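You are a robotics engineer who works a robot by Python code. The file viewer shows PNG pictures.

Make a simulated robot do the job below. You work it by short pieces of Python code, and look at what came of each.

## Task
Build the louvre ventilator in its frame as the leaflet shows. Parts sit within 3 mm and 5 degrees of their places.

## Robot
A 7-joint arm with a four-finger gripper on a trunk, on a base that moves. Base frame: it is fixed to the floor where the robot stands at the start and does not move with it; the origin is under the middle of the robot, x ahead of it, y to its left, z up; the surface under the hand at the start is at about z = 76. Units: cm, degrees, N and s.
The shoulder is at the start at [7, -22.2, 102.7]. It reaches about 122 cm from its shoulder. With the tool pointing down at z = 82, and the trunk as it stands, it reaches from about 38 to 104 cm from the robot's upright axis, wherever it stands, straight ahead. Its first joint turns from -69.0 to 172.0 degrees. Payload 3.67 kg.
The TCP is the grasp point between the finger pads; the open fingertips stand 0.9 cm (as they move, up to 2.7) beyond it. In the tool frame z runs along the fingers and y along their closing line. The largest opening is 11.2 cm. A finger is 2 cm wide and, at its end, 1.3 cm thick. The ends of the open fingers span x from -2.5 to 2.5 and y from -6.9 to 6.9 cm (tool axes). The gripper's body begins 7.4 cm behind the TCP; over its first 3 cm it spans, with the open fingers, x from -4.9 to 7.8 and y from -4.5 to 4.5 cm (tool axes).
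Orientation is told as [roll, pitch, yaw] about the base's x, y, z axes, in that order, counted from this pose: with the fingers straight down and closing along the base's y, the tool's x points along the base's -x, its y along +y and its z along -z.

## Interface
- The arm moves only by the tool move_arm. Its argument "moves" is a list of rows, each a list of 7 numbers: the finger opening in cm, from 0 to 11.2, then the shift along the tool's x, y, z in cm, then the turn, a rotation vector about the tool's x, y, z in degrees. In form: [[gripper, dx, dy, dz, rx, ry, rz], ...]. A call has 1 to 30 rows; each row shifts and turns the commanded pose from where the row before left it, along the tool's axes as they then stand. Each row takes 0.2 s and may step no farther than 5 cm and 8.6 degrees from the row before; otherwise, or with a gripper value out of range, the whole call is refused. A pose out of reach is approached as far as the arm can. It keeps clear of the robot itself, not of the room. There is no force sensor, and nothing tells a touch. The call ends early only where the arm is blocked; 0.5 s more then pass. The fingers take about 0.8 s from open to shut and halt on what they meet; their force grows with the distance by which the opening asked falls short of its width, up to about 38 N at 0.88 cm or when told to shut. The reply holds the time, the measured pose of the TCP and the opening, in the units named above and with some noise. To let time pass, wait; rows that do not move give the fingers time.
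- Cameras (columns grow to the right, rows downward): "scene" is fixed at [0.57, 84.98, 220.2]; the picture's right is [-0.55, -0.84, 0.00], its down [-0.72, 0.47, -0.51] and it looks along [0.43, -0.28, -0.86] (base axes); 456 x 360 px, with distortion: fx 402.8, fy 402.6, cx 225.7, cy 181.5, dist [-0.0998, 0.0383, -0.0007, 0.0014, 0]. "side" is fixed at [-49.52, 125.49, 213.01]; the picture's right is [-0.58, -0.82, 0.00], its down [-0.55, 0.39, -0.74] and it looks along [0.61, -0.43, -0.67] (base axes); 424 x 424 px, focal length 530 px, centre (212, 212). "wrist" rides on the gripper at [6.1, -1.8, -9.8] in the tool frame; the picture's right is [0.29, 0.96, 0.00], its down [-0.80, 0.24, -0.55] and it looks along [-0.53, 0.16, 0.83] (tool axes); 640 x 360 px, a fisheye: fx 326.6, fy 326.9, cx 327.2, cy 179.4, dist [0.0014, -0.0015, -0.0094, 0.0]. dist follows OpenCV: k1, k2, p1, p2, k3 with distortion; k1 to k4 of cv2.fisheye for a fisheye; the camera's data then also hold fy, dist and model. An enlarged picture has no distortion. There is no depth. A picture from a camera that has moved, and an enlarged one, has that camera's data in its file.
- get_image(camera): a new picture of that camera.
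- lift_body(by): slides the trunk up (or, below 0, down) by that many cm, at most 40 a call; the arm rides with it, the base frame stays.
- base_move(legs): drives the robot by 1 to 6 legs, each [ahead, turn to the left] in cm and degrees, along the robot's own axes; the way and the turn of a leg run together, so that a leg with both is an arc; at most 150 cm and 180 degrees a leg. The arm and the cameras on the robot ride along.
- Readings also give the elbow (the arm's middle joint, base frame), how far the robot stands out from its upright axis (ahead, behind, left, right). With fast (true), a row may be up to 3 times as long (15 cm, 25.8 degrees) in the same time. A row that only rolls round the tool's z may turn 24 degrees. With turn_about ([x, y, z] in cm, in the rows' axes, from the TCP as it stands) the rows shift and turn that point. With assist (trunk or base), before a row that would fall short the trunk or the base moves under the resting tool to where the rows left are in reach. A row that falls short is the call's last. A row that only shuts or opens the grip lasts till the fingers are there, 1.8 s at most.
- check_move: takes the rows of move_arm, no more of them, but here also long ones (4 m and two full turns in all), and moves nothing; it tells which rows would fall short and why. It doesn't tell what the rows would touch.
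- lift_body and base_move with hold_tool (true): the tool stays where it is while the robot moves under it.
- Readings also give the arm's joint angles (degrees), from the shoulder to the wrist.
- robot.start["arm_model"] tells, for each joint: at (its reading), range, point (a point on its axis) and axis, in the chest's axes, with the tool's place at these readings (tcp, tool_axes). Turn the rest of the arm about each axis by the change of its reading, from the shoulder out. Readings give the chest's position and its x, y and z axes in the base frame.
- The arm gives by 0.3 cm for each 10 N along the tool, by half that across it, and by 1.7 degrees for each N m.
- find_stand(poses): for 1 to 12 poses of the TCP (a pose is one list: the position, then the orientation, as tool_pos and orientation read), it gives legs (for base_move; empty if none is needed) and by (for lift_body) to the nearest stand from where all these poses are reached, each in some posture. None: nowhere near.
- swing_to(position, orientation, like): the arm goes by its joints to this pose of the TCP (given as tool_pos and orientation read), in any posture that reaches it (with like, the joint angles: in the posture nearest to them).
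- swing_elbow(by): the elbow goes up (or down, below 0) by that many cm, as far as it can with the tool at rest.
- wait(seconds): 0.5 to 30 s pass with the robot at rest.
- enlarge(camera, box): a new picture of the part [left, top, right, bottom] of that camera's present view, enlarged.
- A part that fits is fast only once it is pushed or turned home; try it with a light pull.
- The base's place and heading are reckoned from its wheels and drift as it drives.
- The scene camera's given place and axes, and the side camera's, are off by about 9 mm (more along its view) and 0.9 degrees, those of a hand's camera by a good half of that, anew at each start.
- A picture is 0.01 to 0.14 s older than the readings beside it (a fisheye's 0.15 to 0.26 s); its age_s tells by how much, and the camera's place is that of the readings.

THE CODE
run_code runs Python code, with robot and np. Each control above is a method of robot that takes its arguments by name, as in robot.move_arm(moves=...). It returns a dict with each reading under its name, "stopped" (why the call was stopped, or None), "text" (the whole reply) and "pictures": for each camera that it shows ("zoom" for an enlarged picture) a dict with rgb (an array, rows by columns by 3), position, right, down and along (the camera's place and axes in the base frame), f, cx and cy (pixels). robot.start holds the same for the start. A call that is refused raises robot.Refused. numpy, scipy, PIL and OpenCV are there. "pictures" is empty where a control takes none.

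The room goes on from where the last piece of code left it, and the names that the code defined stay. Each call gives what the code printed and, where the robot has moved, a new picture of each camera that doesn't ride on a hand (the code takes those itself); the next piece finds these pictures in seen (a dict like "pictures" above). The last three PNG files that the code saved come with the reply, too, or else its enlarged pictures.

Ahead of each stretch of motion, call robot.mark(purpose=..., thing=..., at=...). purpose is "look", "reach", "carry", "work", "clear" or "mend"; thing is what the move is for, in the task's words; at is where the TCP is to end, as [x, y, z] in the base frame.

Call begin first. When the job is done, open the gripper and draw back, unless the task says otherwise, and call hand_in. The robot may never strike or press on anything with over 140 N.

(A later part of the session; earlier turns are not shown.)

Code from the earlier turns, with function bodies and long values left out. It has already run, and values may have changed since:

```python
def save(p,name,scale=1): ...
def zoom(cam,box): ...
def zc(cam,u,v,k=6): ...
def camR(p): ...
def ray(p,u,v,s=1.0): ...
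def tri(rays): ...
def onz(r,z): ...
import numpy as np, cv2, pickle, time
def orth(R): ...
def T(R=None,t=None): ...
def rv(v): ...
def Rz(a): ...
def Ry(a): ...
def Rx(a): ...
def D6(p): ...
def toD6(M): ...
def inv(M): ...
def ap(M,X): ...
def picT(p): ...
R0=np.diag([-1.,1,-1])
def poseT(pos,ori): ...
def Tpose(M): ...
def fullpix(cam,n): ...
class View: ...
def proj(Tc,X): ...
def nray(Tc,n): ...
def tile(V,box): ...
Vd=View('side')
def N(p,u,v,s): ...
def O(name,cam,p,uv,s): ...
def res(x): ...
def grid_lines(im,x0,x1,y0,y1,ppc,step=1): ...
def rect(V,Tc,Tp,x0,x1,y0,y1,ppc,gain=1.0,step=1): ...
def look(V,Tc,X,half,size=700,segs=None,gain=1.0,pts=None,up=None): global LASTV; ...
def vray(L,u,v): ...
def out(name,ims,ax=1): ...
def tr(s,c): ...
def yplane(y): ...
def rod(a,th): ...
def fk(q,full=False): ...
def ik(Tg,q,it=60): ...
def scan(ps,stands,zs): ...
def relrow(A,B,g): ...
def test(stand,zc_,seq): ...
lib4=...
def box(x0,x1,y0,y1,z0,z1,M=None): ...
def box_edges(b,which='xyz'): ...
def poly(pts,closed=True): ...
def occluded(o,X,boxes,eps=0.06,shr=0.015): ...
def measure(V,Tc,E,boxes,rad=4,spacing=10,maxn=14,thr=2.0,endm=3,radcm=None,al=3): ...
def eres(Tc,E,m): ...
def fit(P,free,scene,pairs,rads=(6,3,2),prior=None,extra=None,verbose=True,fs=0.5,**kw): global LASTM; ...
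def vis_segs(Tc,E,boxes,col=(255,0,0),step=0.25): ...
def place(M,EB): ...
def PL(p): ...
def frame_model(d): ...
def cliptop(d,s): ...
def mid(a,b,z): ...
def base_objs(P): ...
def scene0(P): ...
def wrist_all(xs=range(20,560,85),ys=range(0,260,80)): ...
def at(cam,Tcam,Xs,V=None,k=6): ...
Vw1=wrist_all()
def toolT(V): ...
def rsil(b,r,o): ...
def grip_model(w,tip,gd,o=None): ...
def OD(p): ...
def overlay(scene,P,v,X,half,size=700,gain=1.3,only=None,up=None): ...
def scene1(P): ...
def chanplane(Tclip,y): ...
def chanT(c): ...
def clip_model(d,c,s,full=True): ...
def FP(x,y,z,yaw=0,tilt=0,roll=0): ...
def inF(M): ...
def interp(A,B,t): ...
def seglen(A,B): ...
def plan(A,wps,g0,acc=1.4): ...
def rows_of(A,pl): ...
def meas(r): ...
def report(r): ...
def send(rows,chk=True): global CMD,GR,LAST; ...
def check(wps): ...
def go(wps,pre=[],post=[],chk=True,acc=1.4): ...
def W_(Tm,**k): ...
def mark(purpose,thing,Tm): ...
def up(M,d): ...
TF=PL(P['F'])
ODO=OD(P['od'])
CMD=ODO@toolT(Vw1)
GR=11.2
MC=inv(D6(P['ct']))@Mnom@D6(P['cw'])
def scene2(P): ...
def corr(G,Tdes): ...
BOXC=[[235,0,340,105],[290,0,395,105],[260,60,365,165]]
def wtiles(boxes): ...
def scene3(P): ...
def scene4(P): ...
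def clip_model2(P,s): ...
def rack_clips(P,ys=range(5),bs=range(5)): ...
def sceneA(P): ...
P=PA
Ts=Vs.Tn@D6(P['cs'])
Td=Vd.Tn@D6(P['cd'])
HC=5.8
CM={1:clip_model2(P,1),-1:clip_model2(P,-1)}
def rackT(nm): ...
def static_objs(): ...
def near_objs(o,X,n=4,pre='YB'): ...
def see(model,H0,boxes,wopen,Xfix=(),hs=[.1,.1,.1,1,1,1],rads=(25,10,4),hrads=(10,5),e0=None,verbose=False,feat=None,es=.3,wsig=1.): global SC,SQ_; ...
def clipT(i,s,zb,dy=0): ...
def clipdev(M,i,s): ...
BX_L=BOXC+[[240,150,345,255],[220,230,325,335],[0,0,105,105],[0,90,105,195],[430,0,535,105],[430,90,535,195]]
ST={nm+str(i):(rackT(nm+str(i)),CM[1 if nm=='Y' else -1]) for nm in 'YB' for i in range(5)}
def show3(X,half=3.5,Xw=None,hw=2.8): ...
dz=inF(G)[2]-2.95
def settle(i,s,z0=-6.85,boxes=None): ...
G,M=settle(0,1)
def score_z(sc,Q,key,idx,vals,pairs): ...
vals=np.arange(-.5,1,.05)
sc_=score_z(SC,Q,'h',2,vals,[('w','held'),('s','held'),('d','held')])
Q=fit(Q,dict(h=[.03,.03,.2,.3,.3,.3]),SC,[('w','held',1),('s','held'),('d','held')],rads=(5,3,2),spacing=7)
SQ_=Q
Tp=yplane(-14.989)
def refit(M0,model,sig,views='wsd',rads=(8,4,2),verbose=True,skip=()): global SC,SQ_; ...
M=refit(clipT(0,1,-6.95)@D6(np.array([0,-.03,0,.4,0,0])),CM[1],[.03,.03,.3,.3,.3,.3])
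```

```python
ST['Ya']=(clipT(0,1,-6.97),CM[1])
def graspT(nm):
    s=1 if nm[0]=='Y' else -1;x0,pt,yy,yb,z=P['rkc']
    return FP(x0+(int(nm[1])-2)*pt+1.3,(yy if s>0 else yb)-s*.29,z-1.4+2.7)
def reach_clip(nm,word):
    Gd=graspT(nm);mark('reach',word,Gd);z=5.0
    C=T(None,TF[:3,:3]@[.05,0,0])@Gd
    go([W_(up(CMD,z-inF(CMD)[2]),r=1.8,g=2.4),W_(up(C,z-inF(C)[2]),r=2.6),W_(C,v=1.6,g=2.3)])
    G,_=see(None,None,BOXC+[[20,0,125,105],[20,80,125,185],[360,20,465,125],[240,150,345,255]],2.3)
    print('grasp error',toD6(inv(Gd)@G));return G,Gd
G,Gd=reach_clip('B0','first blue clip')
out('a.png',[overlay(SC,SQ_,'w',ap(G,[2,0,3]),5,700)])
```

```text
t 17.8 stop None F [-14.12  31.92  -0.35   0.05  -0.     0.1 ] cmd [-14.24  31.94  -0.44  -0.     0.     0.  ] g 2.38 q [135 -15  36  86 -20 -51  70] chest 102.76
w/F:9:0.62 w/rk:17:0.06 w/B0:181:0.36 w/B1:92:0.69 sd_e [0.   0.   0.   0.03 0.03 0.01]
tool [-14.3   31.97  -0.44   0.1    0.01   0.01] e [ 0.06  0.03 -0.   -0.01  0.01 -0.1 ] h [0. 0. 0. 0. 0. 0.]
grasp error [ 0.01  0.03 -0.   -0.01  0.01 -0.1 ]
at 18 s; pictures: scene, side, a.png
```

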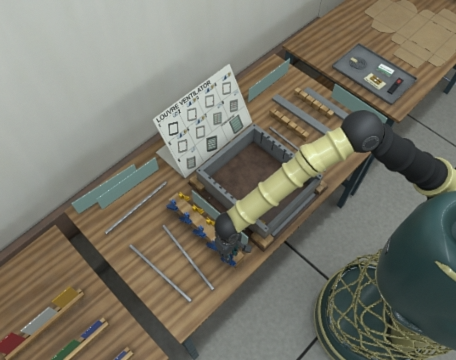

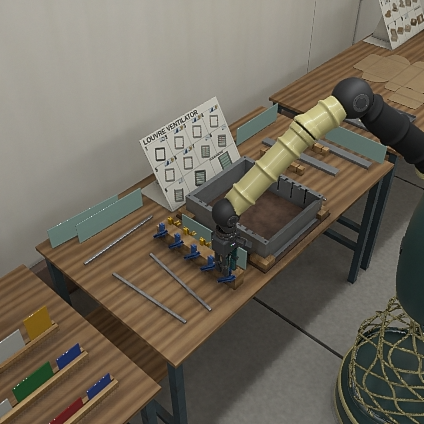

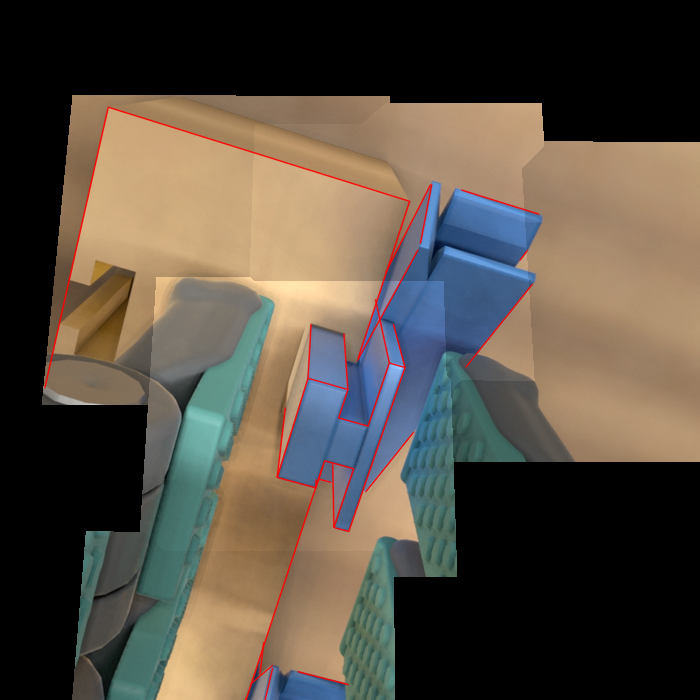

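```python
BX_R=BOXC+[[240,150,345,255],[220,230,325,335],[130,0,235,105],[430,0,535,105],[520,0,625,105],[520,90,625,195],[520,180,625,285]]
def carry_clip(nm,i,word,G):
    s=1 if nm[0]=='Y' else -1
    H=inv(G)@ST[nm][0];H[:3,:3]=R0;H[1,3]=s*.29
    H=H@D6(np.array([0,0,0,HB[s],0,0]))
    Th=clipT(i,s,.7,.22)@inv(H);mark('carry',word,Th);zt=10.7;A=CMD.copy()
    go([W_(up(A,3.8),v=1.8,r=.2),W_(up(A,zt-inF(A)[2]),r=2.2),W_(up(Th,zt-inF(Th)[2]),r=1.5),W_(Th,v=1.6)],pre=[0])
    del ST[nm]
    Xc=ap(TF,[(i-2)*6.2,s*15.3,3])
    G,H=see(CM[s],H,BX_L if s>0 else BX_R,1.1,[Xc],hrads=(14,7,4),hs=[.1,.05,.15,.7,1,.7]);clipdev(G@H,i,s)
    show3(Xc,4.5,ap(G,[2.3,0,3.5]),3);return G,H
HB={1:.4,-1:-.4}
G,H=carry_clip('B0',0,'first blue clip',G)
```

```text
t 22.6 stop None F [-11.04 -15.25   7.74  -0.05   0.4   -0.  ] cmd [-11.11 -15.09   7.8   -0.     0.4    0.  ] g 1.12 q [162  22  13 126 -35 -45  54] chest 102.79
w/F:136:0.19 w/rk:4:1.00 w/Ya:74:0.93 w/Y1:9:0.81 w/Y2:28:0.60 w/held:162:0.61 s/held:56:0.45 d/held:84:0.29 sd_e [0.01 0.   0.01 0.02 0.02 0.01]
tool [-11.21 -15.02   7.89  -0.01   0.36  -0.04] e [ 0.09  0.08 -0.09  0.04 -0.04  0.01] h [-0.04 -0.01 -0.03 -0.18 -0.16  0.16]
rail end vs slot mouth [-0.109  0.267  0.76  -0.217 -0.199  0.151]
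at 23 s; pictures: scene, side, a.png
```

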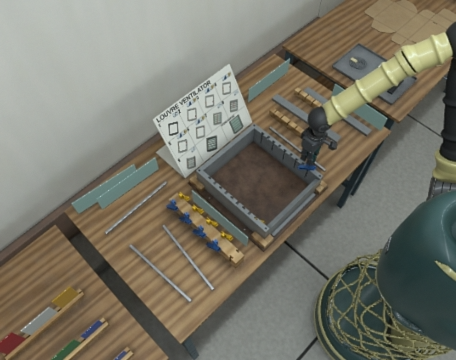

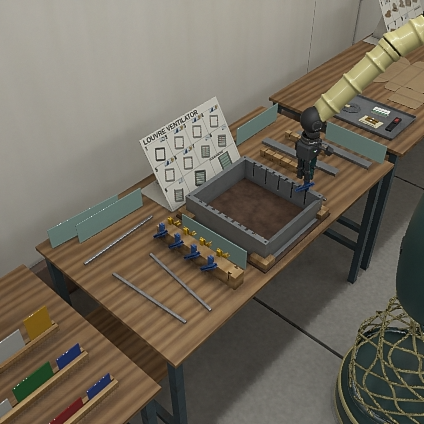

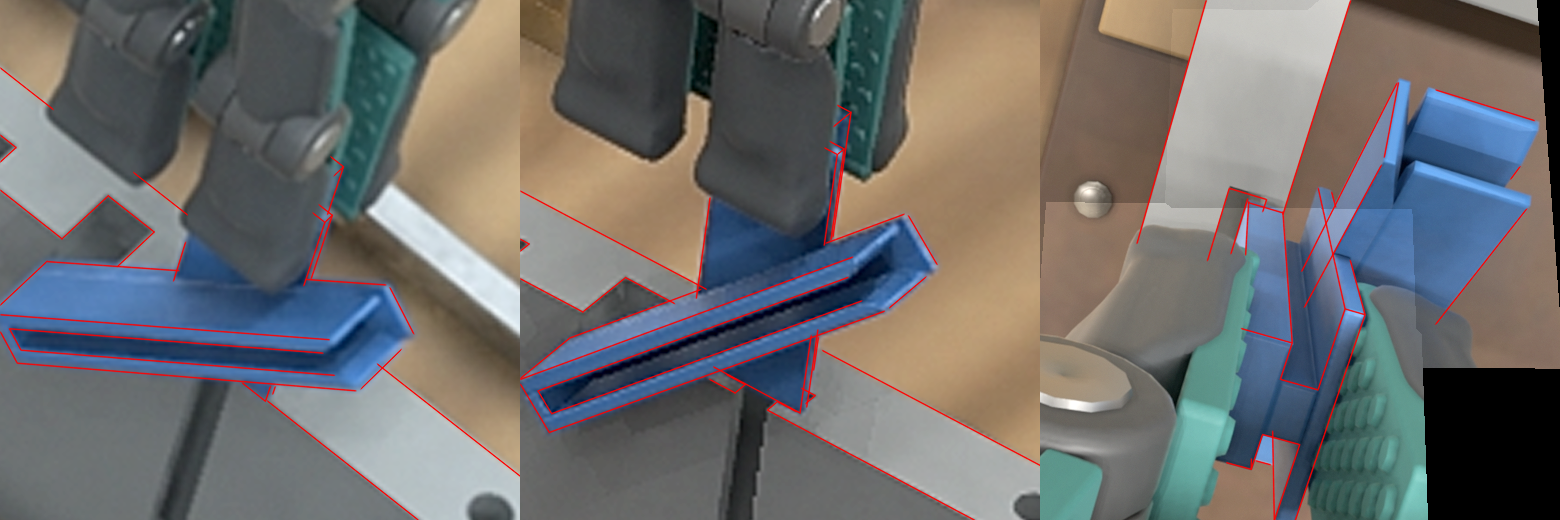

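```python
sv=(SC,SQ_)
M=refit(ST['Ya'][0],CM[1],[.05,.03,.3,.3,.3,.3],'w',skip=('Ya',));clipdev(M,0,1)
out('b.png',overlay(SC,SQ_,'w',ap(TF,[-12,14,-5]),5,600))
SC,SQ_=sv
def align(i,s,G,H,zb,rot=True):
    M=G@H;tip=ap(M,[0,0,-HC]);Md=clipT(i,s,zb)
    if not rot: Md=T(None,ap(Md,[0,0,-HC])-tip)@M
    go([W_(corr(G,Md@inv(H)),v=.5)],chk=False)
    Xc=ap(TF,[(i-2)*6.2,s*15.3,2])
    G,H=see(CM[s],H,BX_L if s>0 else BX_R,1.1,[Xc],rads=(15,6),hrads=(6,4),hs=[.03,.03,.05,.3,.3,.3],e0=SQ_['e'])
    d=clipdev(G@H,i,s);show3(ap(TF,[(i-2)*6.2,s*15.3,.5]),2.5,hw=1.8);return G,H,d
G,H,d=align(0,-1,G,H,.17)
```

```text
w/held:129:0.51
   h [ 0.017 -0.003  0.125  0.256 -0.179 -0.187] +- [0.006 0.027 0.017 0.138 0.084 0.199]
rail end vs slot mouth [ 0.035  0.023 -6.845  0.256 -0.179 -0.187]
t 23.3 stop None F [-10.99 -15.38   7.39   0.05   0.9    0.3 ] cmd [-10.98 -15.39   7.21  -0.15   0.62   0.2 ] g 1.12 q [162  22  12 126 -35 -44  54] chest 102.78
w/F:130:0.15 w/rk:4:1.14 w/Ya:114:1.62 w/Y1:1:1.56 w/Y2:23:0.82 w/held:160:0.58 s/held:35:0.33 d/held:75:0.25 sd_e [0.01 0.   0.01 0.02 0.02 0.01]
tool [-10.96 -15.33   7.66   0.28   0.34   0.2 ] e [-0.02  0.06 -0.45  0.28  0.   -0.43] h [-0.   -0.    0.01  0.06  0.01 -0.  ]
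rail end vs slot mouth [ 0.103 -0.053  0.55  -0.174  0.045  0.432]
at 23 s; pictures: scene, side, b.png, a.png
```

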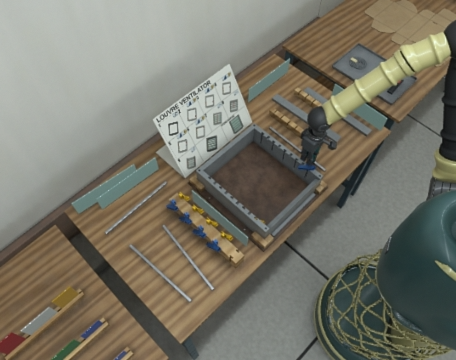

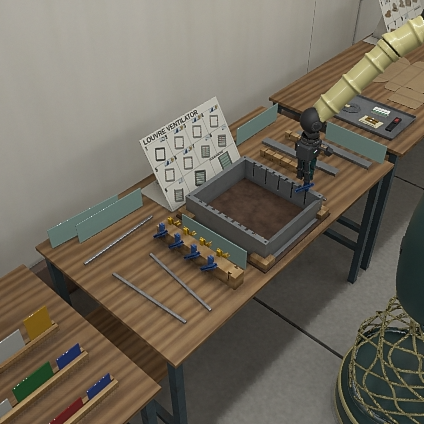

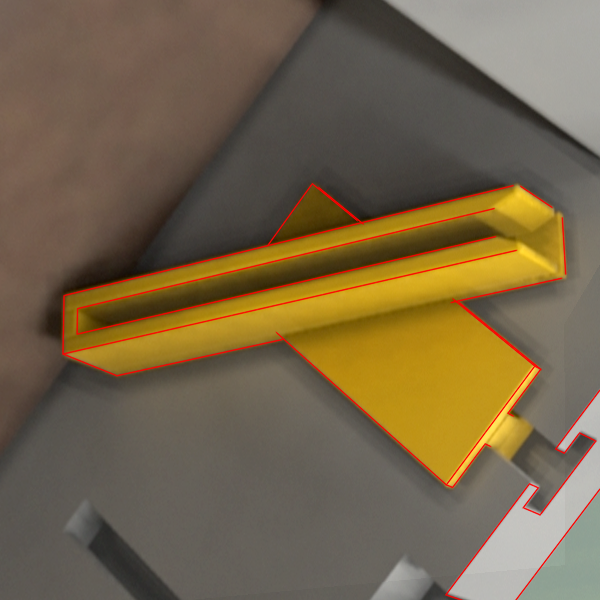

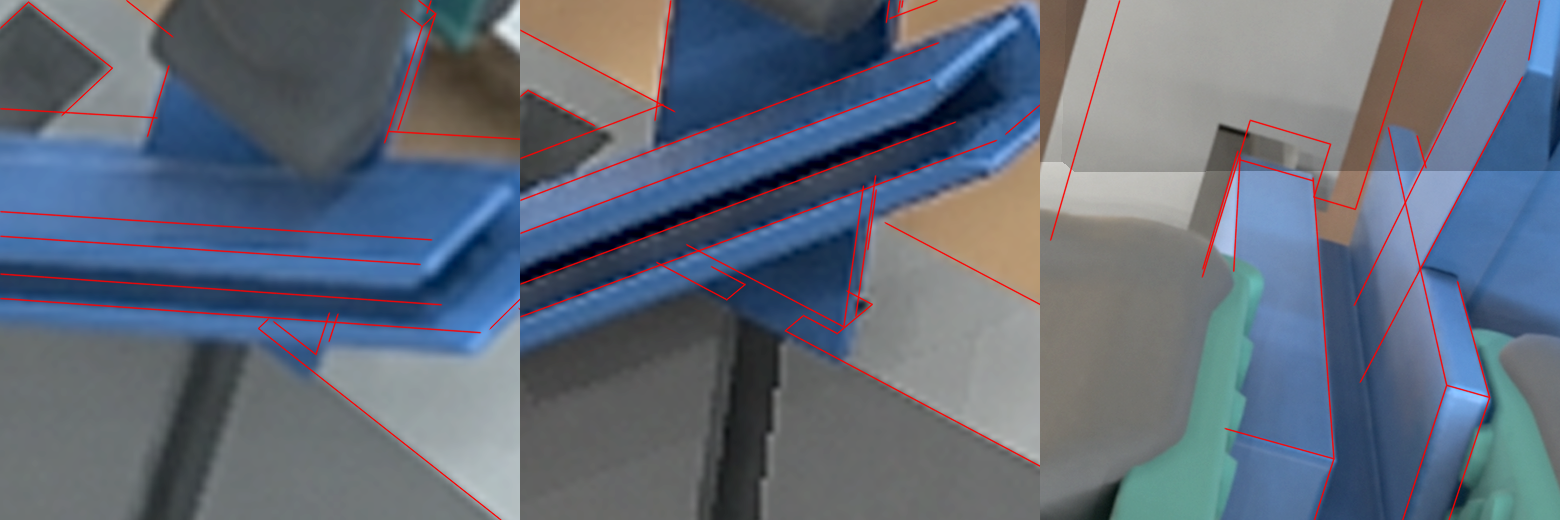

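```python
ST['Ya']=(M,CM[1])
lib4=lib4.replace("return np.array(oi,int),np.array(op).reshape(-1,2),np.array(of)","return np.array(oi,int),np.array(op).reshape(-1,2),np.array(of),int((ti>=0).sum())").replace("if not idx: return np.zeros(0,int),np.zeros((0,2)),np.zeros(0)","if not idx: return np.zeros(0,int),np.zeros((0,2)),np.zeros(0),0")
open('lib4.py','w').write(lib4);exec(lib4)
lib9=r'''
def inl(): return sum(int(np.sum(np.abs(r)<1.)) for r in LASTM[2])
def inlstr(): return ' '.join('%s/%s:%d/%d'%(p[0],p[1],np.sum(np.abs(r)<1.),m[3]) for p,m,r in zip(*LASTM[:3]) if m[3])
def see(model,H0,boxes,wopen,Xfix=(),hs=[.1,.1,.1,1,1,1],hrads=(10,5),e0=None,feat=None,es=.3,wsig=1.,again=False,rads=None):
    global SC,SQ_,VS
    if not again:
        VS={'w':wtiles(boxes)}
        if len(Xfix): VS['s']=at('scene',Ts,Xfix);VS['d']=at('side',Td,Xfix)
    vs=VS;V=vs['w'];so=static_objs();C=CMD.copy();gm=grip_model(wopen-.05,2.75 if wopen<4 else 2.5,P['gd'])
    def sc(Q):
        G=C@D6(Q['e']);cams={'w':(V,G@MC)}
        if 's' in vs: cams['s']=(vs['s'],Ts);cams['d']=(vs['d'],Td)
        o=dict(so);o['G']=place(G,gm)
        if model is not None: o['held']=place(G@H0@D6(Q['h']),model)
        return cams,o
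    ft=[('w',k,1. if k in('F','rk') else 2.) for k in (feat or ['F','rk']+near_objs(so,C[:3,3]))]
    best=None;z6=np.zeros(6)
    for ei,rd in [(z6,(30,14,6,3)),(z6,(16,8,4,2))]+([(e0,(30,14,6,3)),(e0,(10,5,3))] if e0 is not None else [])+[(toD6(inv(C)@ODO@toolT(V)),(30,14,6,3))]:
        Q=fit(dict(e=ei,h=z6),dict(e=es),sc,ft,rads=rd,verbose=False,spacing=7,prior=dict(e=z6));n=inl()
        if best is None or n>best[0]: best=(n,Q)
    Q=best[1]
    if model is not None:
        hp=[('w','held',wsig)]+([('s','held',.5),('d','held',.5)] if 's' in vs else [])
        best=None
        for rd in [hrads,(4,3),(20,10,5)]:
            Q2=fit(Q,dict(h=hs),sc,hp,rads=tuple(rd)+(2,),verbose=False,spacing=7);n=inl()
            if best is None or n>best[0]: best=(n,Q2)
        Q=fit(best[1],dict(e=es,h=hs),sc,ft+hp,rads=(3,2),verbose=False,spacing=7,prior=dict(e=z6,h=z6))
    else: Q=fit(Q,dict(e=es),sc,ft,rads=(3,2),verbose=False,spacing=7,prior=dict(e=z6))
    SC,SQ_=sc,Q;G=C@D6(Q['e'])
    print(inlstr());print('tool',inF(G),'e',Q['e'],'h',Q['h'])
    return G,(H0@D6(Q['h']) if model is not None else None)
'''
open('lib9.py','w').write(lib9);exec(lib9)
VS={k:v[0] for k,v in SC(SQ_)[0].items()}
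G,H=see(CM[-1],H,None,1.1,hs=[.03,.03,.05,.3,.3,.3],again=True)
d=clipdev(G@H,0,-1);show3(ap(TF,[-12.4,-15.3,.5]),2.5,hw=1.8)
```

```text
w/F:131/140 w/rk:4/4 w/Ya:101/134 w/Y1:3/3 w/Y2:19/30 w/held:121/186 s/held:14/59 d/held:80/84
tool [-11.06 -15.16   7.44  -0.01   0.56   0.08] e [ 0.08  0.23 -0.23  0.05 -0.11 -0.15] h [ 0.01  0.01 -0.03 -0.29  0.43 -0.04]
rail end vs slot mouth [-0.013  0.127  0.299 -0.245  0.358  0.111]
at 23 s; pictures: a.png
```

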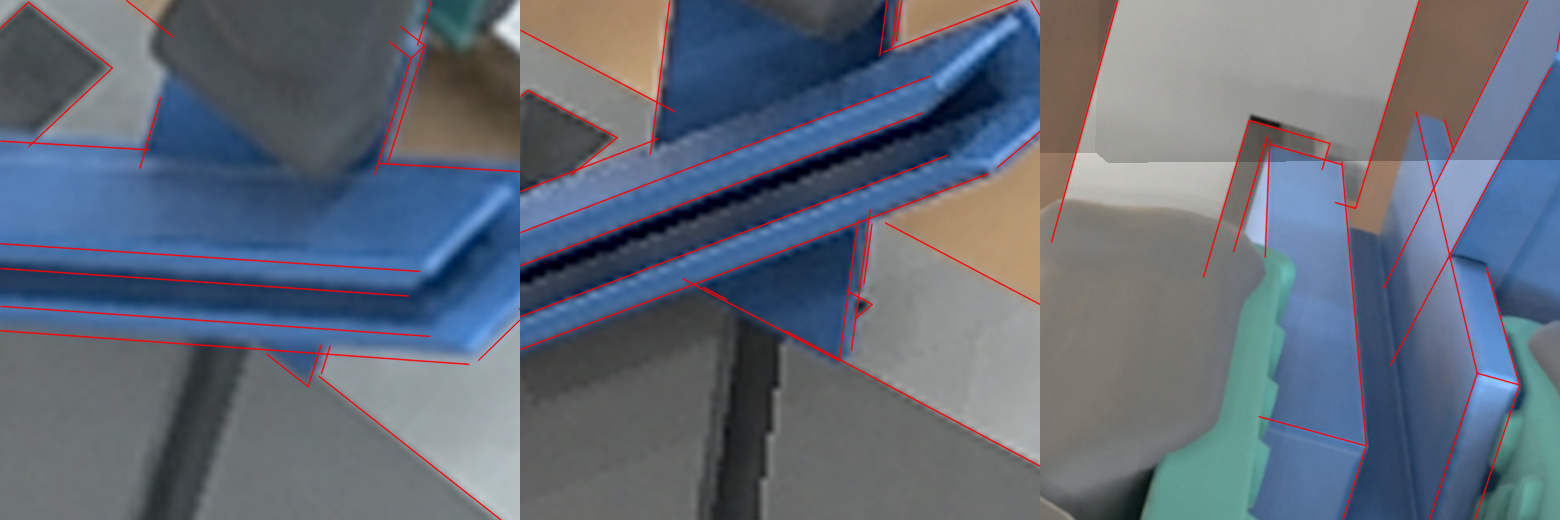

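```python
Xc=ap(TF,[-12.4,-15.3,2])
G,H=see(CM[-1],H,BX_R,1.1,[Xc],hs=[.03,.03,.05,.3,.3,.3])
d=clipdev(G@H,0,-1);show3(ap(TF,[-12.4,-15.3,.5]),2.5,hw=1.8)
print([robot.get_image(camera=c)['pictures'][c]['age_s'] for c in('wrist','scene','side')])
```

```text
w/F:131/140 w/rk:4/4 w/Ya:101/134 w/Y1:3/3 w/Y2:19/30 w/held:116/186 s/held:14/59 d/held:80/84
tool [-11.06 -15.16   7.44  -0.01   0.56   0.08] e [ 0.08  0.23 -0.23  0.06 -0.11 -0.15] h [ 0.    0.   -0.   -0.01  0.01  0.01]
rail end vs slot mouth [-0.013  0.127  0.299 -0.26   0.368  0.117]
[0.211, 0.043, 0.031]
at 23 s; pictures: a.png
```

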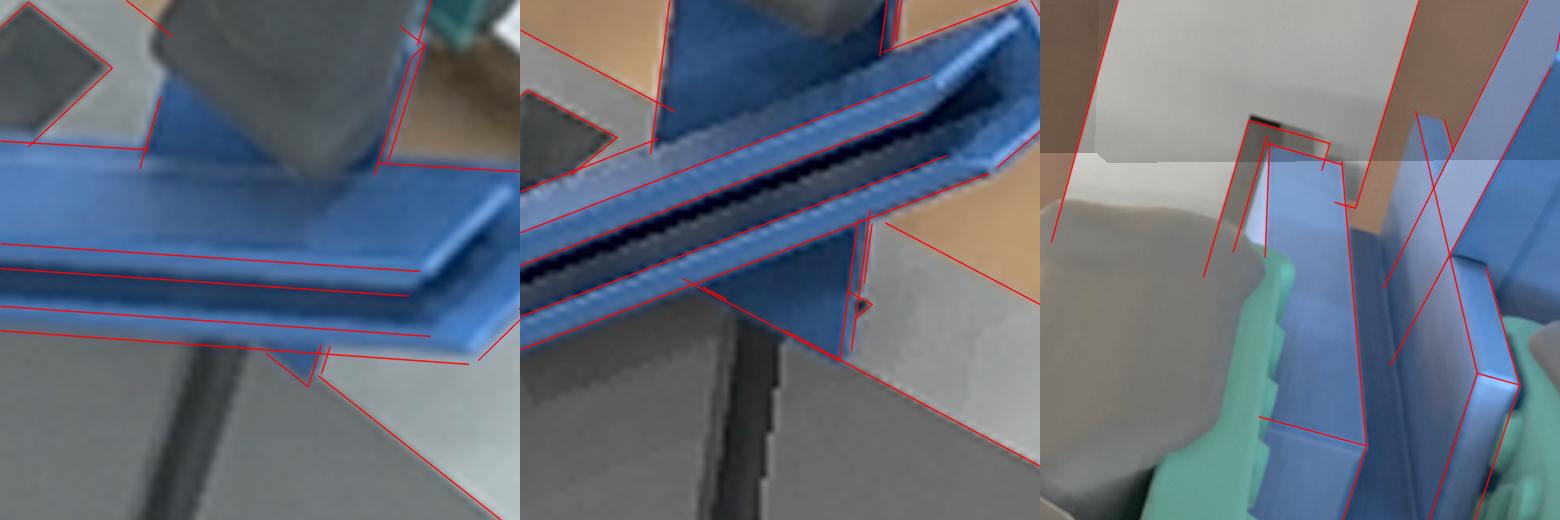

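```python
r=robot.wait(seconds=0.5);report(r)
G,H=see(CM[-1],H,BX_R,1.1,[Xc],hs=[.05,.05,.05,.5,.5,.5])
d=clipdev(G@H,0,-1);show3(ap(TF,[-12.4,-15.3,.5]),2.5,hw=1.8)
```

```text
t 23.8 stop None F [-11.02 -15.36   7.43  -0.15   0.7    0.2 ] cmd [-10.98 -15.39   7.21  -0.15   0.62   0.2 ] g 1.12 q [162  22  12 126 -35 -44  54] chest 102.78
w/F:188/192 w/rk:4/4 w/Ya:97/134 w/Y1:0/2 w/Y2:18/30 w/held:122/184 s/held:56/59 d/held:78/84
tool [-10.99 -15.35   7.26   0.04   0.69   0.25] e [ 0.01  0.04 -0.05 -0.07  0.05 -0.19] h [-0.01 -0.01  0.02  0.19 -0.43  0.02]
rail end vs slot mouth [ 0.071 -0.037  0.141  0.06   0.109  0.182]
at 24 s; pictures: scene, side, a.png
```

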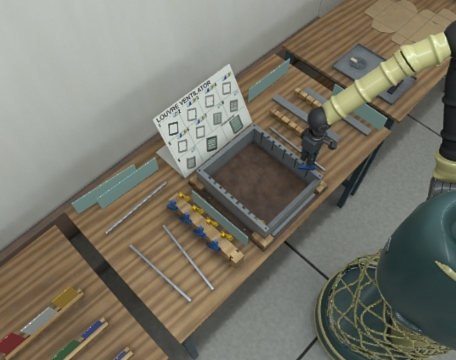

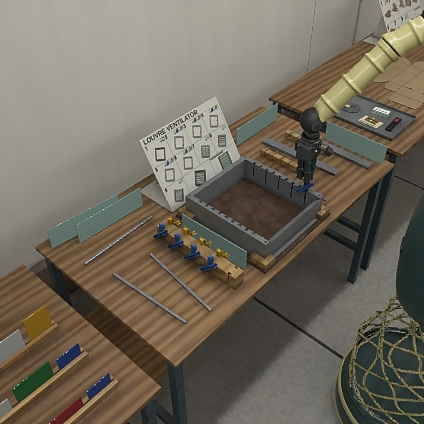

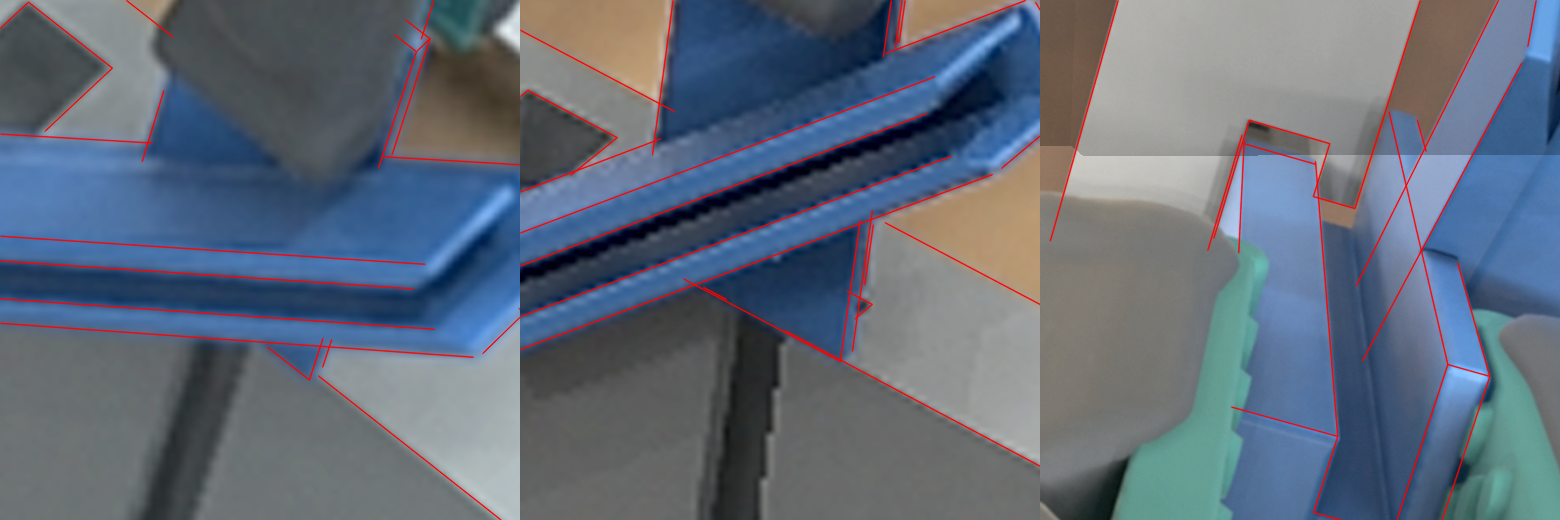

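```python
def go(wps,pre=[],post=[],chk=True,acc=1.4,still=2):
    if chk:
        c=check(wps)
        if 'every row' not in c: raise RuntimeError(c)
    g0=pre[-1] if pre else GR
    rows=[[float(g),0,0,0,0,0,0] for g in pre]+rows_of(CMD,plan(CMD,wps,g0,acc))+[[float(g),0,0,0,0,0,0] for g in post]
    rows+=[[rows[-1][0],0,0,0,0,0,0]]*still
    return send(rows)
def enter(i,s,G,H,word):
    M=G@H;tip=ap(M,[0,0,-HC]);dv=ap(clipT(i,s,0),[0,0,-HC])-tip;z=-dv[2];dv[2]=0
    A=T(None,dv)@CMD;mark('work',word,clipT(i,s,-4.2)@inv(H))
    pl=[(A,GR)]+[(up(A,-d),GR) for d in (.3*z,z+.05,z+.4,z+.7)]
    send(rows_of(CMD,pl)+[[GR,0,0,0,0,0,0]]*2)
    Xc=ap(TF,[(i-2)*6.2,s*15.3,2])
    G,H2=see(CM[s],H,BX_L if s>0 else BX_R,1.1,[Xc],hrads=(8,4),hs=[.05,.05,.2,.5,.5,.5],e0=SQ_['e'])
    d=clipdev(G@H2,i,s);show3(ap(TF,[(i-2)*6.2,s*15.3,.5]),2.5,hw=1.8);return G,H2,d
def slide(i,s,G):
    dz=inF(G)[2]-2.92
    go([W_(up(CMD,-dz),v=1.3)],post=[2.3],chk=False)
    Xf=ap(TF,[(i-2)*6.2,s*15,-3])
    G,_=see(None,None,BX_L if s>0 else BX_R,2.3,[Xf],e0=SQ_['e'])
    M=refit(clipT(i,s,-6.86)@D6(np.array([.02,-s*.03,0,s*.3,0,0])),CM[s],[.03,.03,.3,.3,.3,.3],verbose=False);print(inlstr());clipdev(M,i,s)
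    ST[('Y' if s>0 else 'B')+'abcde'[i]]=(M,CM[s]);show3(Xf,5,hw=4);return G
G,H,d=enter(0,-1,G,H,'first blue clip')
```

```text
t 25.3 stop None F [-10.99 -15.43   6.25  -0.15   0.7    0.1 ] cmd [-11.05 -15.35   6.37  -0.15   0.62   0.2 ] g 1.12 q [161  22  12 127 -36 -43  54] chest 102.68
w/F:163/167 w/rk:4/4 w/Ya:84/128 w/Y1:0/1 w/Y2:18/27 w/held:115/169 s/held:52/59 d/held:78/84
tool [-11.1  -15.28   6.36   0.03   0.66   0.23] e [ 0.05  0.08  0.01 -0.05  0.03 -0.18] h [-0.   -0.    0.    0.01 -0.    0.  ]
rail end vs slot mouth [-0.039  0.039 -0.757  0.044  0.083  0.17 ]
at 25 s; pictures: scene, side, a.png
```

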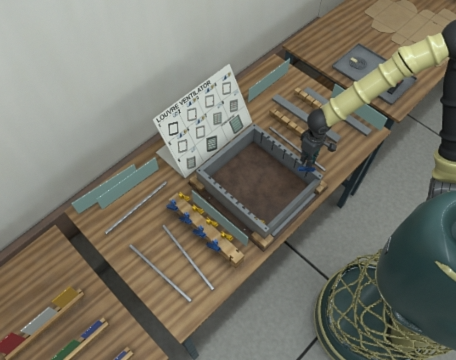

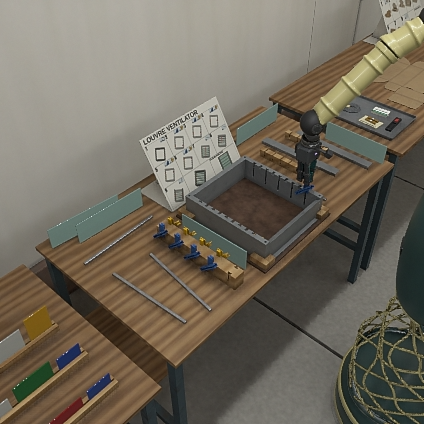

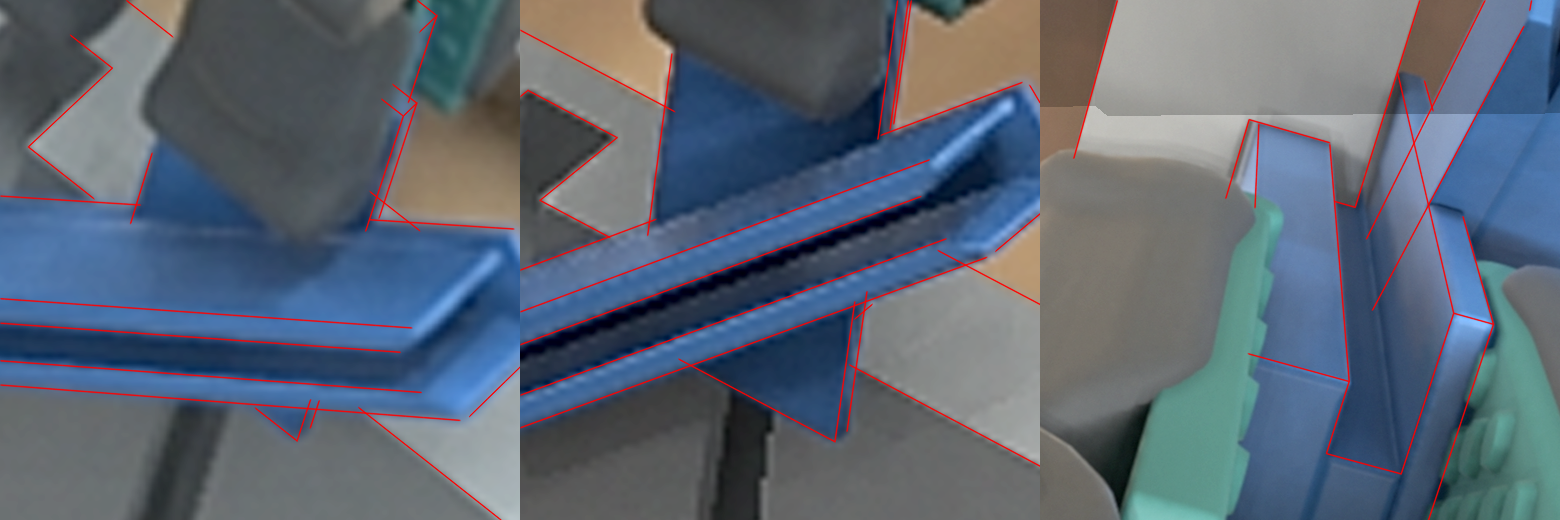

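```python
G=slide(0,-1,G)
out('b.png',[look(*SC(SQ_)[0]['d'],ap(TF,[-12,-15,-5]),5,700,gain=2.2),look(*SC(SQ_)[0]['s'],ap(TF,[-12,-15,-5]),5,700,gain=2)])
```

```text
t 27.0 stop None F [-11.03 -15.34   2.87  -0.05   0.6    0.1 ] cmd [-11.05 -15.35   2.93  -0.15   0.62   0.2 ] g 2.3 q [158  21  11 128 -38 -39  56] chest 102.67
w/F:227/239 w/Ya:55/82 w/Y2:12/21
tool [-11.07 -15.3    2.78   0.08   0.64   0.2 ] e [ 0.02  0.05  0.15 -0.02  0.   -0.23] h [0. 0. 0. 0. 0. 0.]
w/held:42/50 s/held:51/58 d/held:75/80
rail end vs slot mouth [ 0.011 -0.02  -6.815 -0.439 -0.073 -0.186]
at 27 s; pictures: scene, side, a.png, b.png
```

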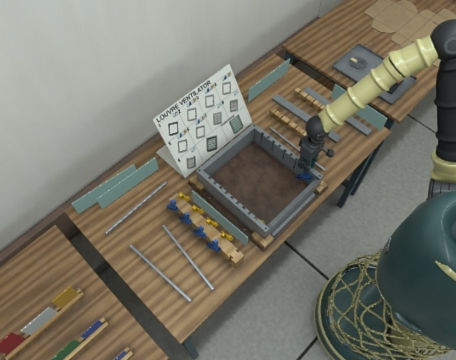

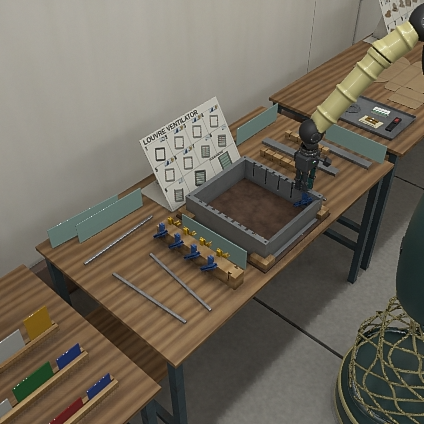

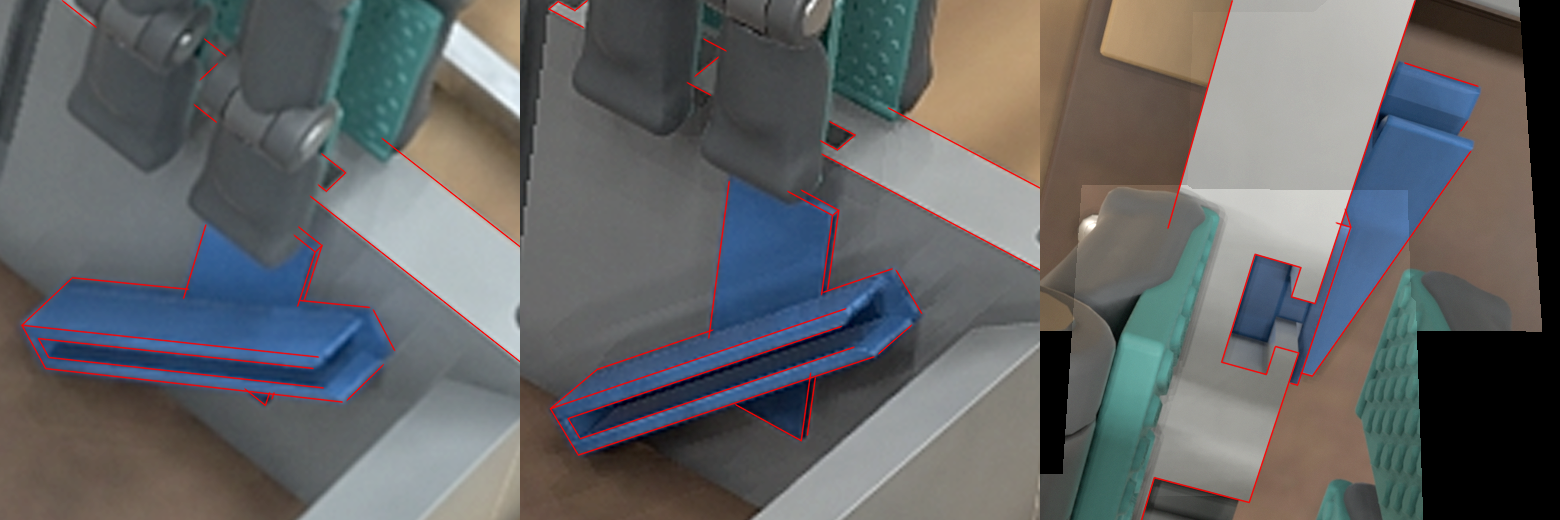

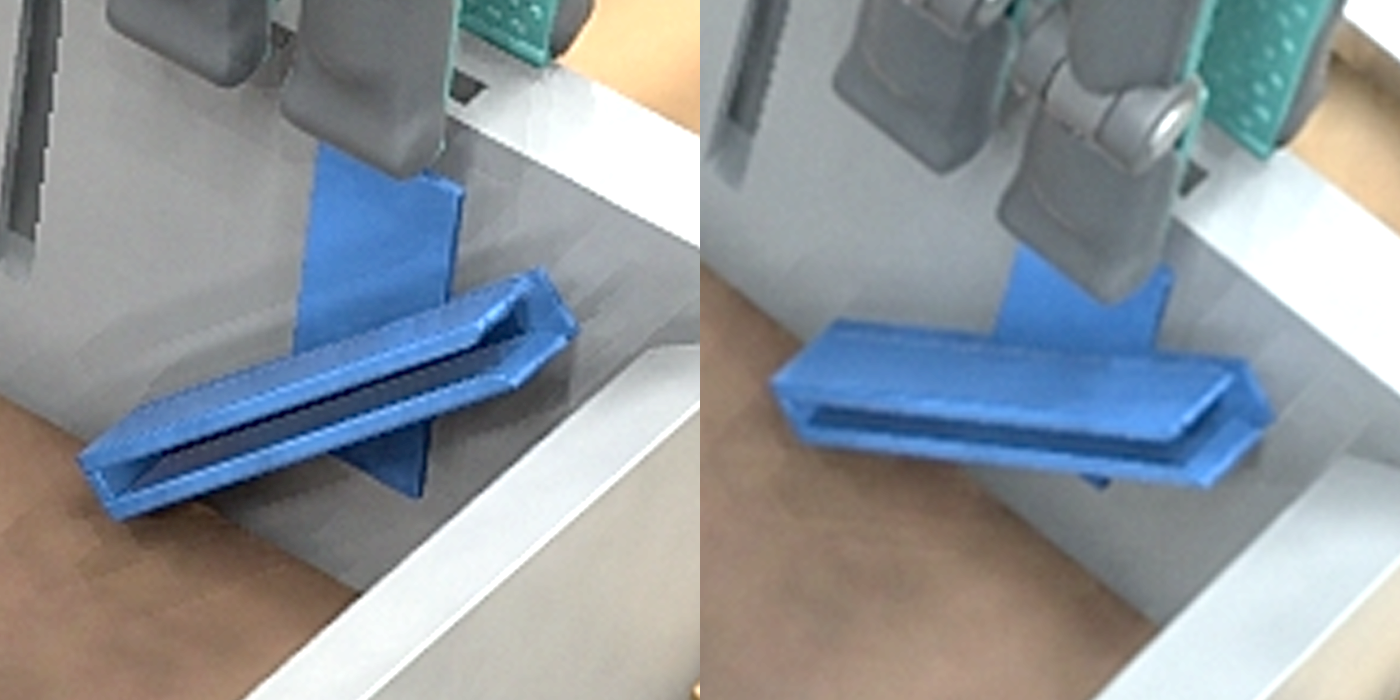

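```python
def reach_clip(nm,word):
    Gd=graspT(nm);mark('reach',word,Gd);z=5.0
    C=T(None,TF[:3,:3]@[.04,-.03,0.03])@Gd
    go([W_(up(CMD,z-inF(CMD)[2]),r=1.8,g=2.4),W_(up(C,z-inF(C)[2]),r=2.6),W_(C,v=1.6,g=2.3)],still=1)
    G,_=see(None,None,BOXC+[[20,0,125,105],[20,80,125,185],[360,20,465,125],[240,150,345,255]],2.3)
    e=toD6(inv(Gd)@G);print('grasp error',e)
    assert np.abs(e[:3]).max()<.2 and np.abs(e[3:]).max()<.8
    return G
def carry_clip(nm,i,word,G):
    s=1 if nm[0]=='Y' else -1
    H=inv(G)@ST[nm][0];H[:3,:3]=R0;H[1,3]=s*.29
    H=H@D6(np.array([0,0,0,HB[s],0,0]))
    Th=T(None,TF[:3,:3]@[.04,-.04,0])@clipT(i,s,.6,.16)@inv(H);mark('carry',word,Th);zt=10.7;A=CMD.copy()
    go([W_(up(A,3.9),v=1.8,r=.2),W_(up(A,zt-inF(A)[2]),r=2.2),W_(up(Th,zt-inF(Th)[2]),r=1.5),W_(Th,v=1.6)],pre=[0])
    del ST[nm]
    Xc=ap(TF,[(i-2)*6.2,s*15.3,3])
    G,H=see(CM[s],H,BX_L if s>0 else BX_R,1.1,[Xc],hrads=(14,7,4),hs=[.1,.05,.15,.7,1,.7]);clipdev(G@H,i,s)
    show3(Xc,4.5,ap(G,[2.3,0,3.5]),3);return G,H
def enter(i,s,G,H,word):
    z=ap(inv(TF)@G@H,[0,0,-HC])[2];mark('work',word,clipT(i,s,-4.2)@inv(H))
    A=corr(G,clipT(i,s,0)@inv(H))
    pl=[(up(A,d),GR) for d in (z-.1,.3,.1,-.2,-.55,-.8)]
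    send(rows_of(CMD,pl)+[[GR,0,0,0,0,0,0]]*1)
    Xc=ap(TF,[(i-2)*6.2,s*15.3,2])
    G,H2=see(CM[s],H,BX_L if s>0 else BX_R,1.1,[Xc],hrads=(8,4),hs=[.05,.05,.2,.5,.5,.5],e0=SQ_['e'])
    d=clipdev(G@H2,i,s);show3(ap(TF,[(i-2)*6.2,s*15.3,.5]),2.5,hw=1.8);return G,H2,d
def slide(i,s,G):
    dz=inF(G)[2]-3.0
    go([W_(up(CMD,-dz),v=1.3)],post=[2.3],chk=False)
    Xf=ap(TF,[(i-2)*6.2,s*15,-3])
    G,_=see(None,None,BX_L if s>0 else BX_R,2.3,[Xf],e0=SQ_['e'])
    M=refit(clipT(i,s,-6.83)@D6(np.array([.02,-s*.03,0,s*.3,0,0])),CM[s],[.03,.03,.3,.3,.3,.3],verbose=False);print(inlstr());d=clipdev(M,i,s)
    ST[('Y' if s>0 else 'B')+'abcde'[i]]=(M,CM[s]);show3(Xf,5,hw=4);return G,d
G=reach_clip('Y1','second yellow clip')
G,H=carry_clip('Y1',1,'second yellow clip',G)
```

```text
t 30.9 stop None F [-6.42 27.95 -0.41 -0.05  0.1   0.1 ] cmd [-6.45 28.   -0.41 -0.    0.   -0.  ] g 2.3 q [132 -10  33  83 -23 -53  65] chest 102.65
w/F:144/144 w/rk:5/5 w/Y1:140/179 w/B1:13/57 w/Y2:73/92
tool [-6.59 28.06 -0.25  0.    0.24 -0.11] e [ 0.14  0.06 -0.16 -0.24 -0.11 -0.  ] h [0. 0. 0. 0. 0. 0.]
grasp error [ 0.1   0.03 -0.19 -0.24 -0.11 -0.  ]
t 34.3 stop None F [-4.94 15.17  7.97 -0.05 -0.2  -0.1 ] cmd [-4.96 15.11  7.89 -0.   -0.4  -0.  ] g 1.12 q [142   2  32  95 -25 -54  62] chest 102.67
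w/F:204/207 w/rk:10/10 w/Ya:7/21 w/Y2:67/99 w/B1:26/34 w/B2:46/61 w/held:104/154 s/held:35/40 d/held:61/68
tool [-5.02 15.21  7.91 -0.03 -0.33 -0.16] e [ 0.06  0.1  -0.03 -0.07 -0.16  0.03] h [-0.09  0.01  0.12 -0.43 -0.07 -0.22]
rail end vs slot mouth [-0.085 -0.127  0.74  -0.357 -0.23  -0.246]
at 34 s; pictures: scene, side, a.png
```

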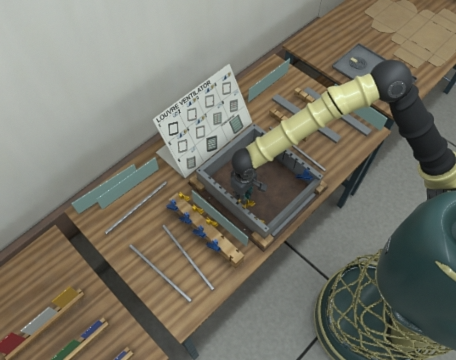

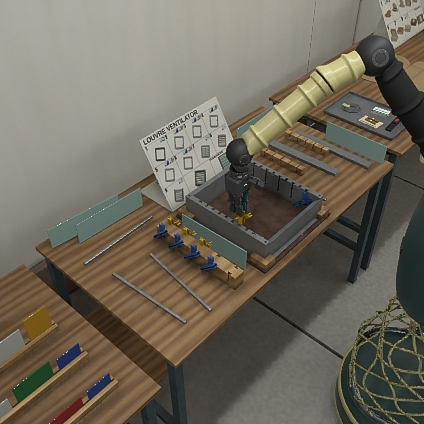

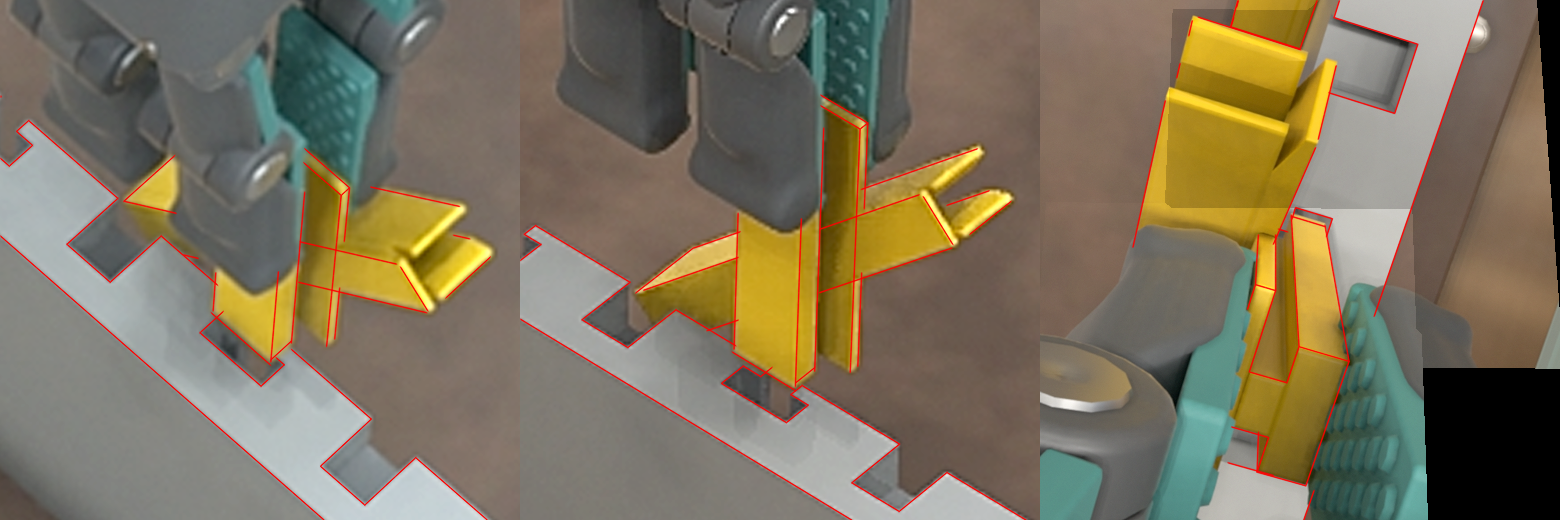

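```python
HB={1:.15,-1:-.3}
def enter(i,s,G,H,word):
    z=ap(inv(TF)@G@H,[0,0,-HC])[2];mark('work',word,clipT(i,s,-4.2)@inv(H))
    A=corr(G,clipT(i,s,0)@inv(H))
    pl=[(up(A,d),GR) for d in (z-.12,.3,.08,-.2,-.55,-.8)]
    send(rows_of(CMD,pl)+[[GR,0,0,0,0,0,0]]*2)
    Xc=ap(TF,[(i-2)*6.2,s*15.3,2])
    G,H2=see(CM[s],H,BX_L if s>0 else BX_R,1.1,[Xc],hrads=(8,4),hs=[.05,.05,.2,.5,.5,.5],e0=SQ_['e'])
    d=clipdev(G@H2,i,s);show3(ap(TF,[(i-2)*6.2,s*15.3,.5]),2.5,hw=1.8);return G,H2,d
def reach_clip(nm,word):
    Gd=graspT(nm);mark('reach',word,Gd);z=5.0
    C=T(None,TF[:3,:3]@[.04,-.03,0.03])@Gd
    go([W_(up(CMD,z-inF(CMD)[2]),r=1.8,g=2.4),W_(up(C,z-inF(C)[2]),r=2.6),W_(C,v=1.6,g=2.3)])
    G,_=see(None,None,BOXC+[[20,0,125,105],[20,80,125,185],[360,20,465,125],[240,150,345,255]],2.3)
    e=toD6(inv(Gd)@G);print('grasp error',e)
    assert np.abs(e[:3]).max()<.2 and np.abs(e[3:]).max()<.8
    return G
G,H,d=enter(1,1,G,H,'second yellow clip')
if d[2]<-.55 and np.abs(d[:2]).max()<.08:
    G,d=slide(1,1,G)
```

```text
t 36.0 stop None F [-4.85 15.25  6.51 -0.05  0.    0.3 ] cmd [-4.85 15.2   6.34  0.25 -0.04  0.23] g 1.12 q [141   2  31  96 -25 -53  62] chest 102.66
w/F:144/148 w/rk:9/9 w/Ya:1/8 w/Y2:62/83 w/B1:10/14 w/B2:27/40 w/held:102/146 s/held:28/34 d/held:55/59
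tool [-4.9  15.34  6.4  -0.01  0.02  0.18] e [ 0.05  0.14 -0.05 -0.06 -0.05  0.25] h [ 0.   -0.   -0.01 -0.03  0.13 -0.03]
rail end vs slot mouth [-0.016  0.036 -0.776 -0.04   0.239 -0.256]
t 37.7 stop None F [-4.8  15.36  2.97  0.05 -0.    0.3 ] cmd [-4.85 15.2   2.95  0.25 -0.04  0.23] g 2.33 q [139   0  30  96 -26 -50  62] chest 102.66
w/F:256/271 w/rk:3/3 w/Ya:0/22 w/Y2:24/32
tool [-4.9  15.33  2.97  0.03  0.01  0.19] e [ 0.06  0.13 -0.03 -0.05 -0.04  0.22] h [0. 0. 0. 0. 0. 0.]
w/held:91/107 s/held:4/4
rail end vs slot mouth [ 0.007  0.007 -6.826  0.456 -0.161 -0.125]
at 38 s; pictures: scene, side, a.png
```

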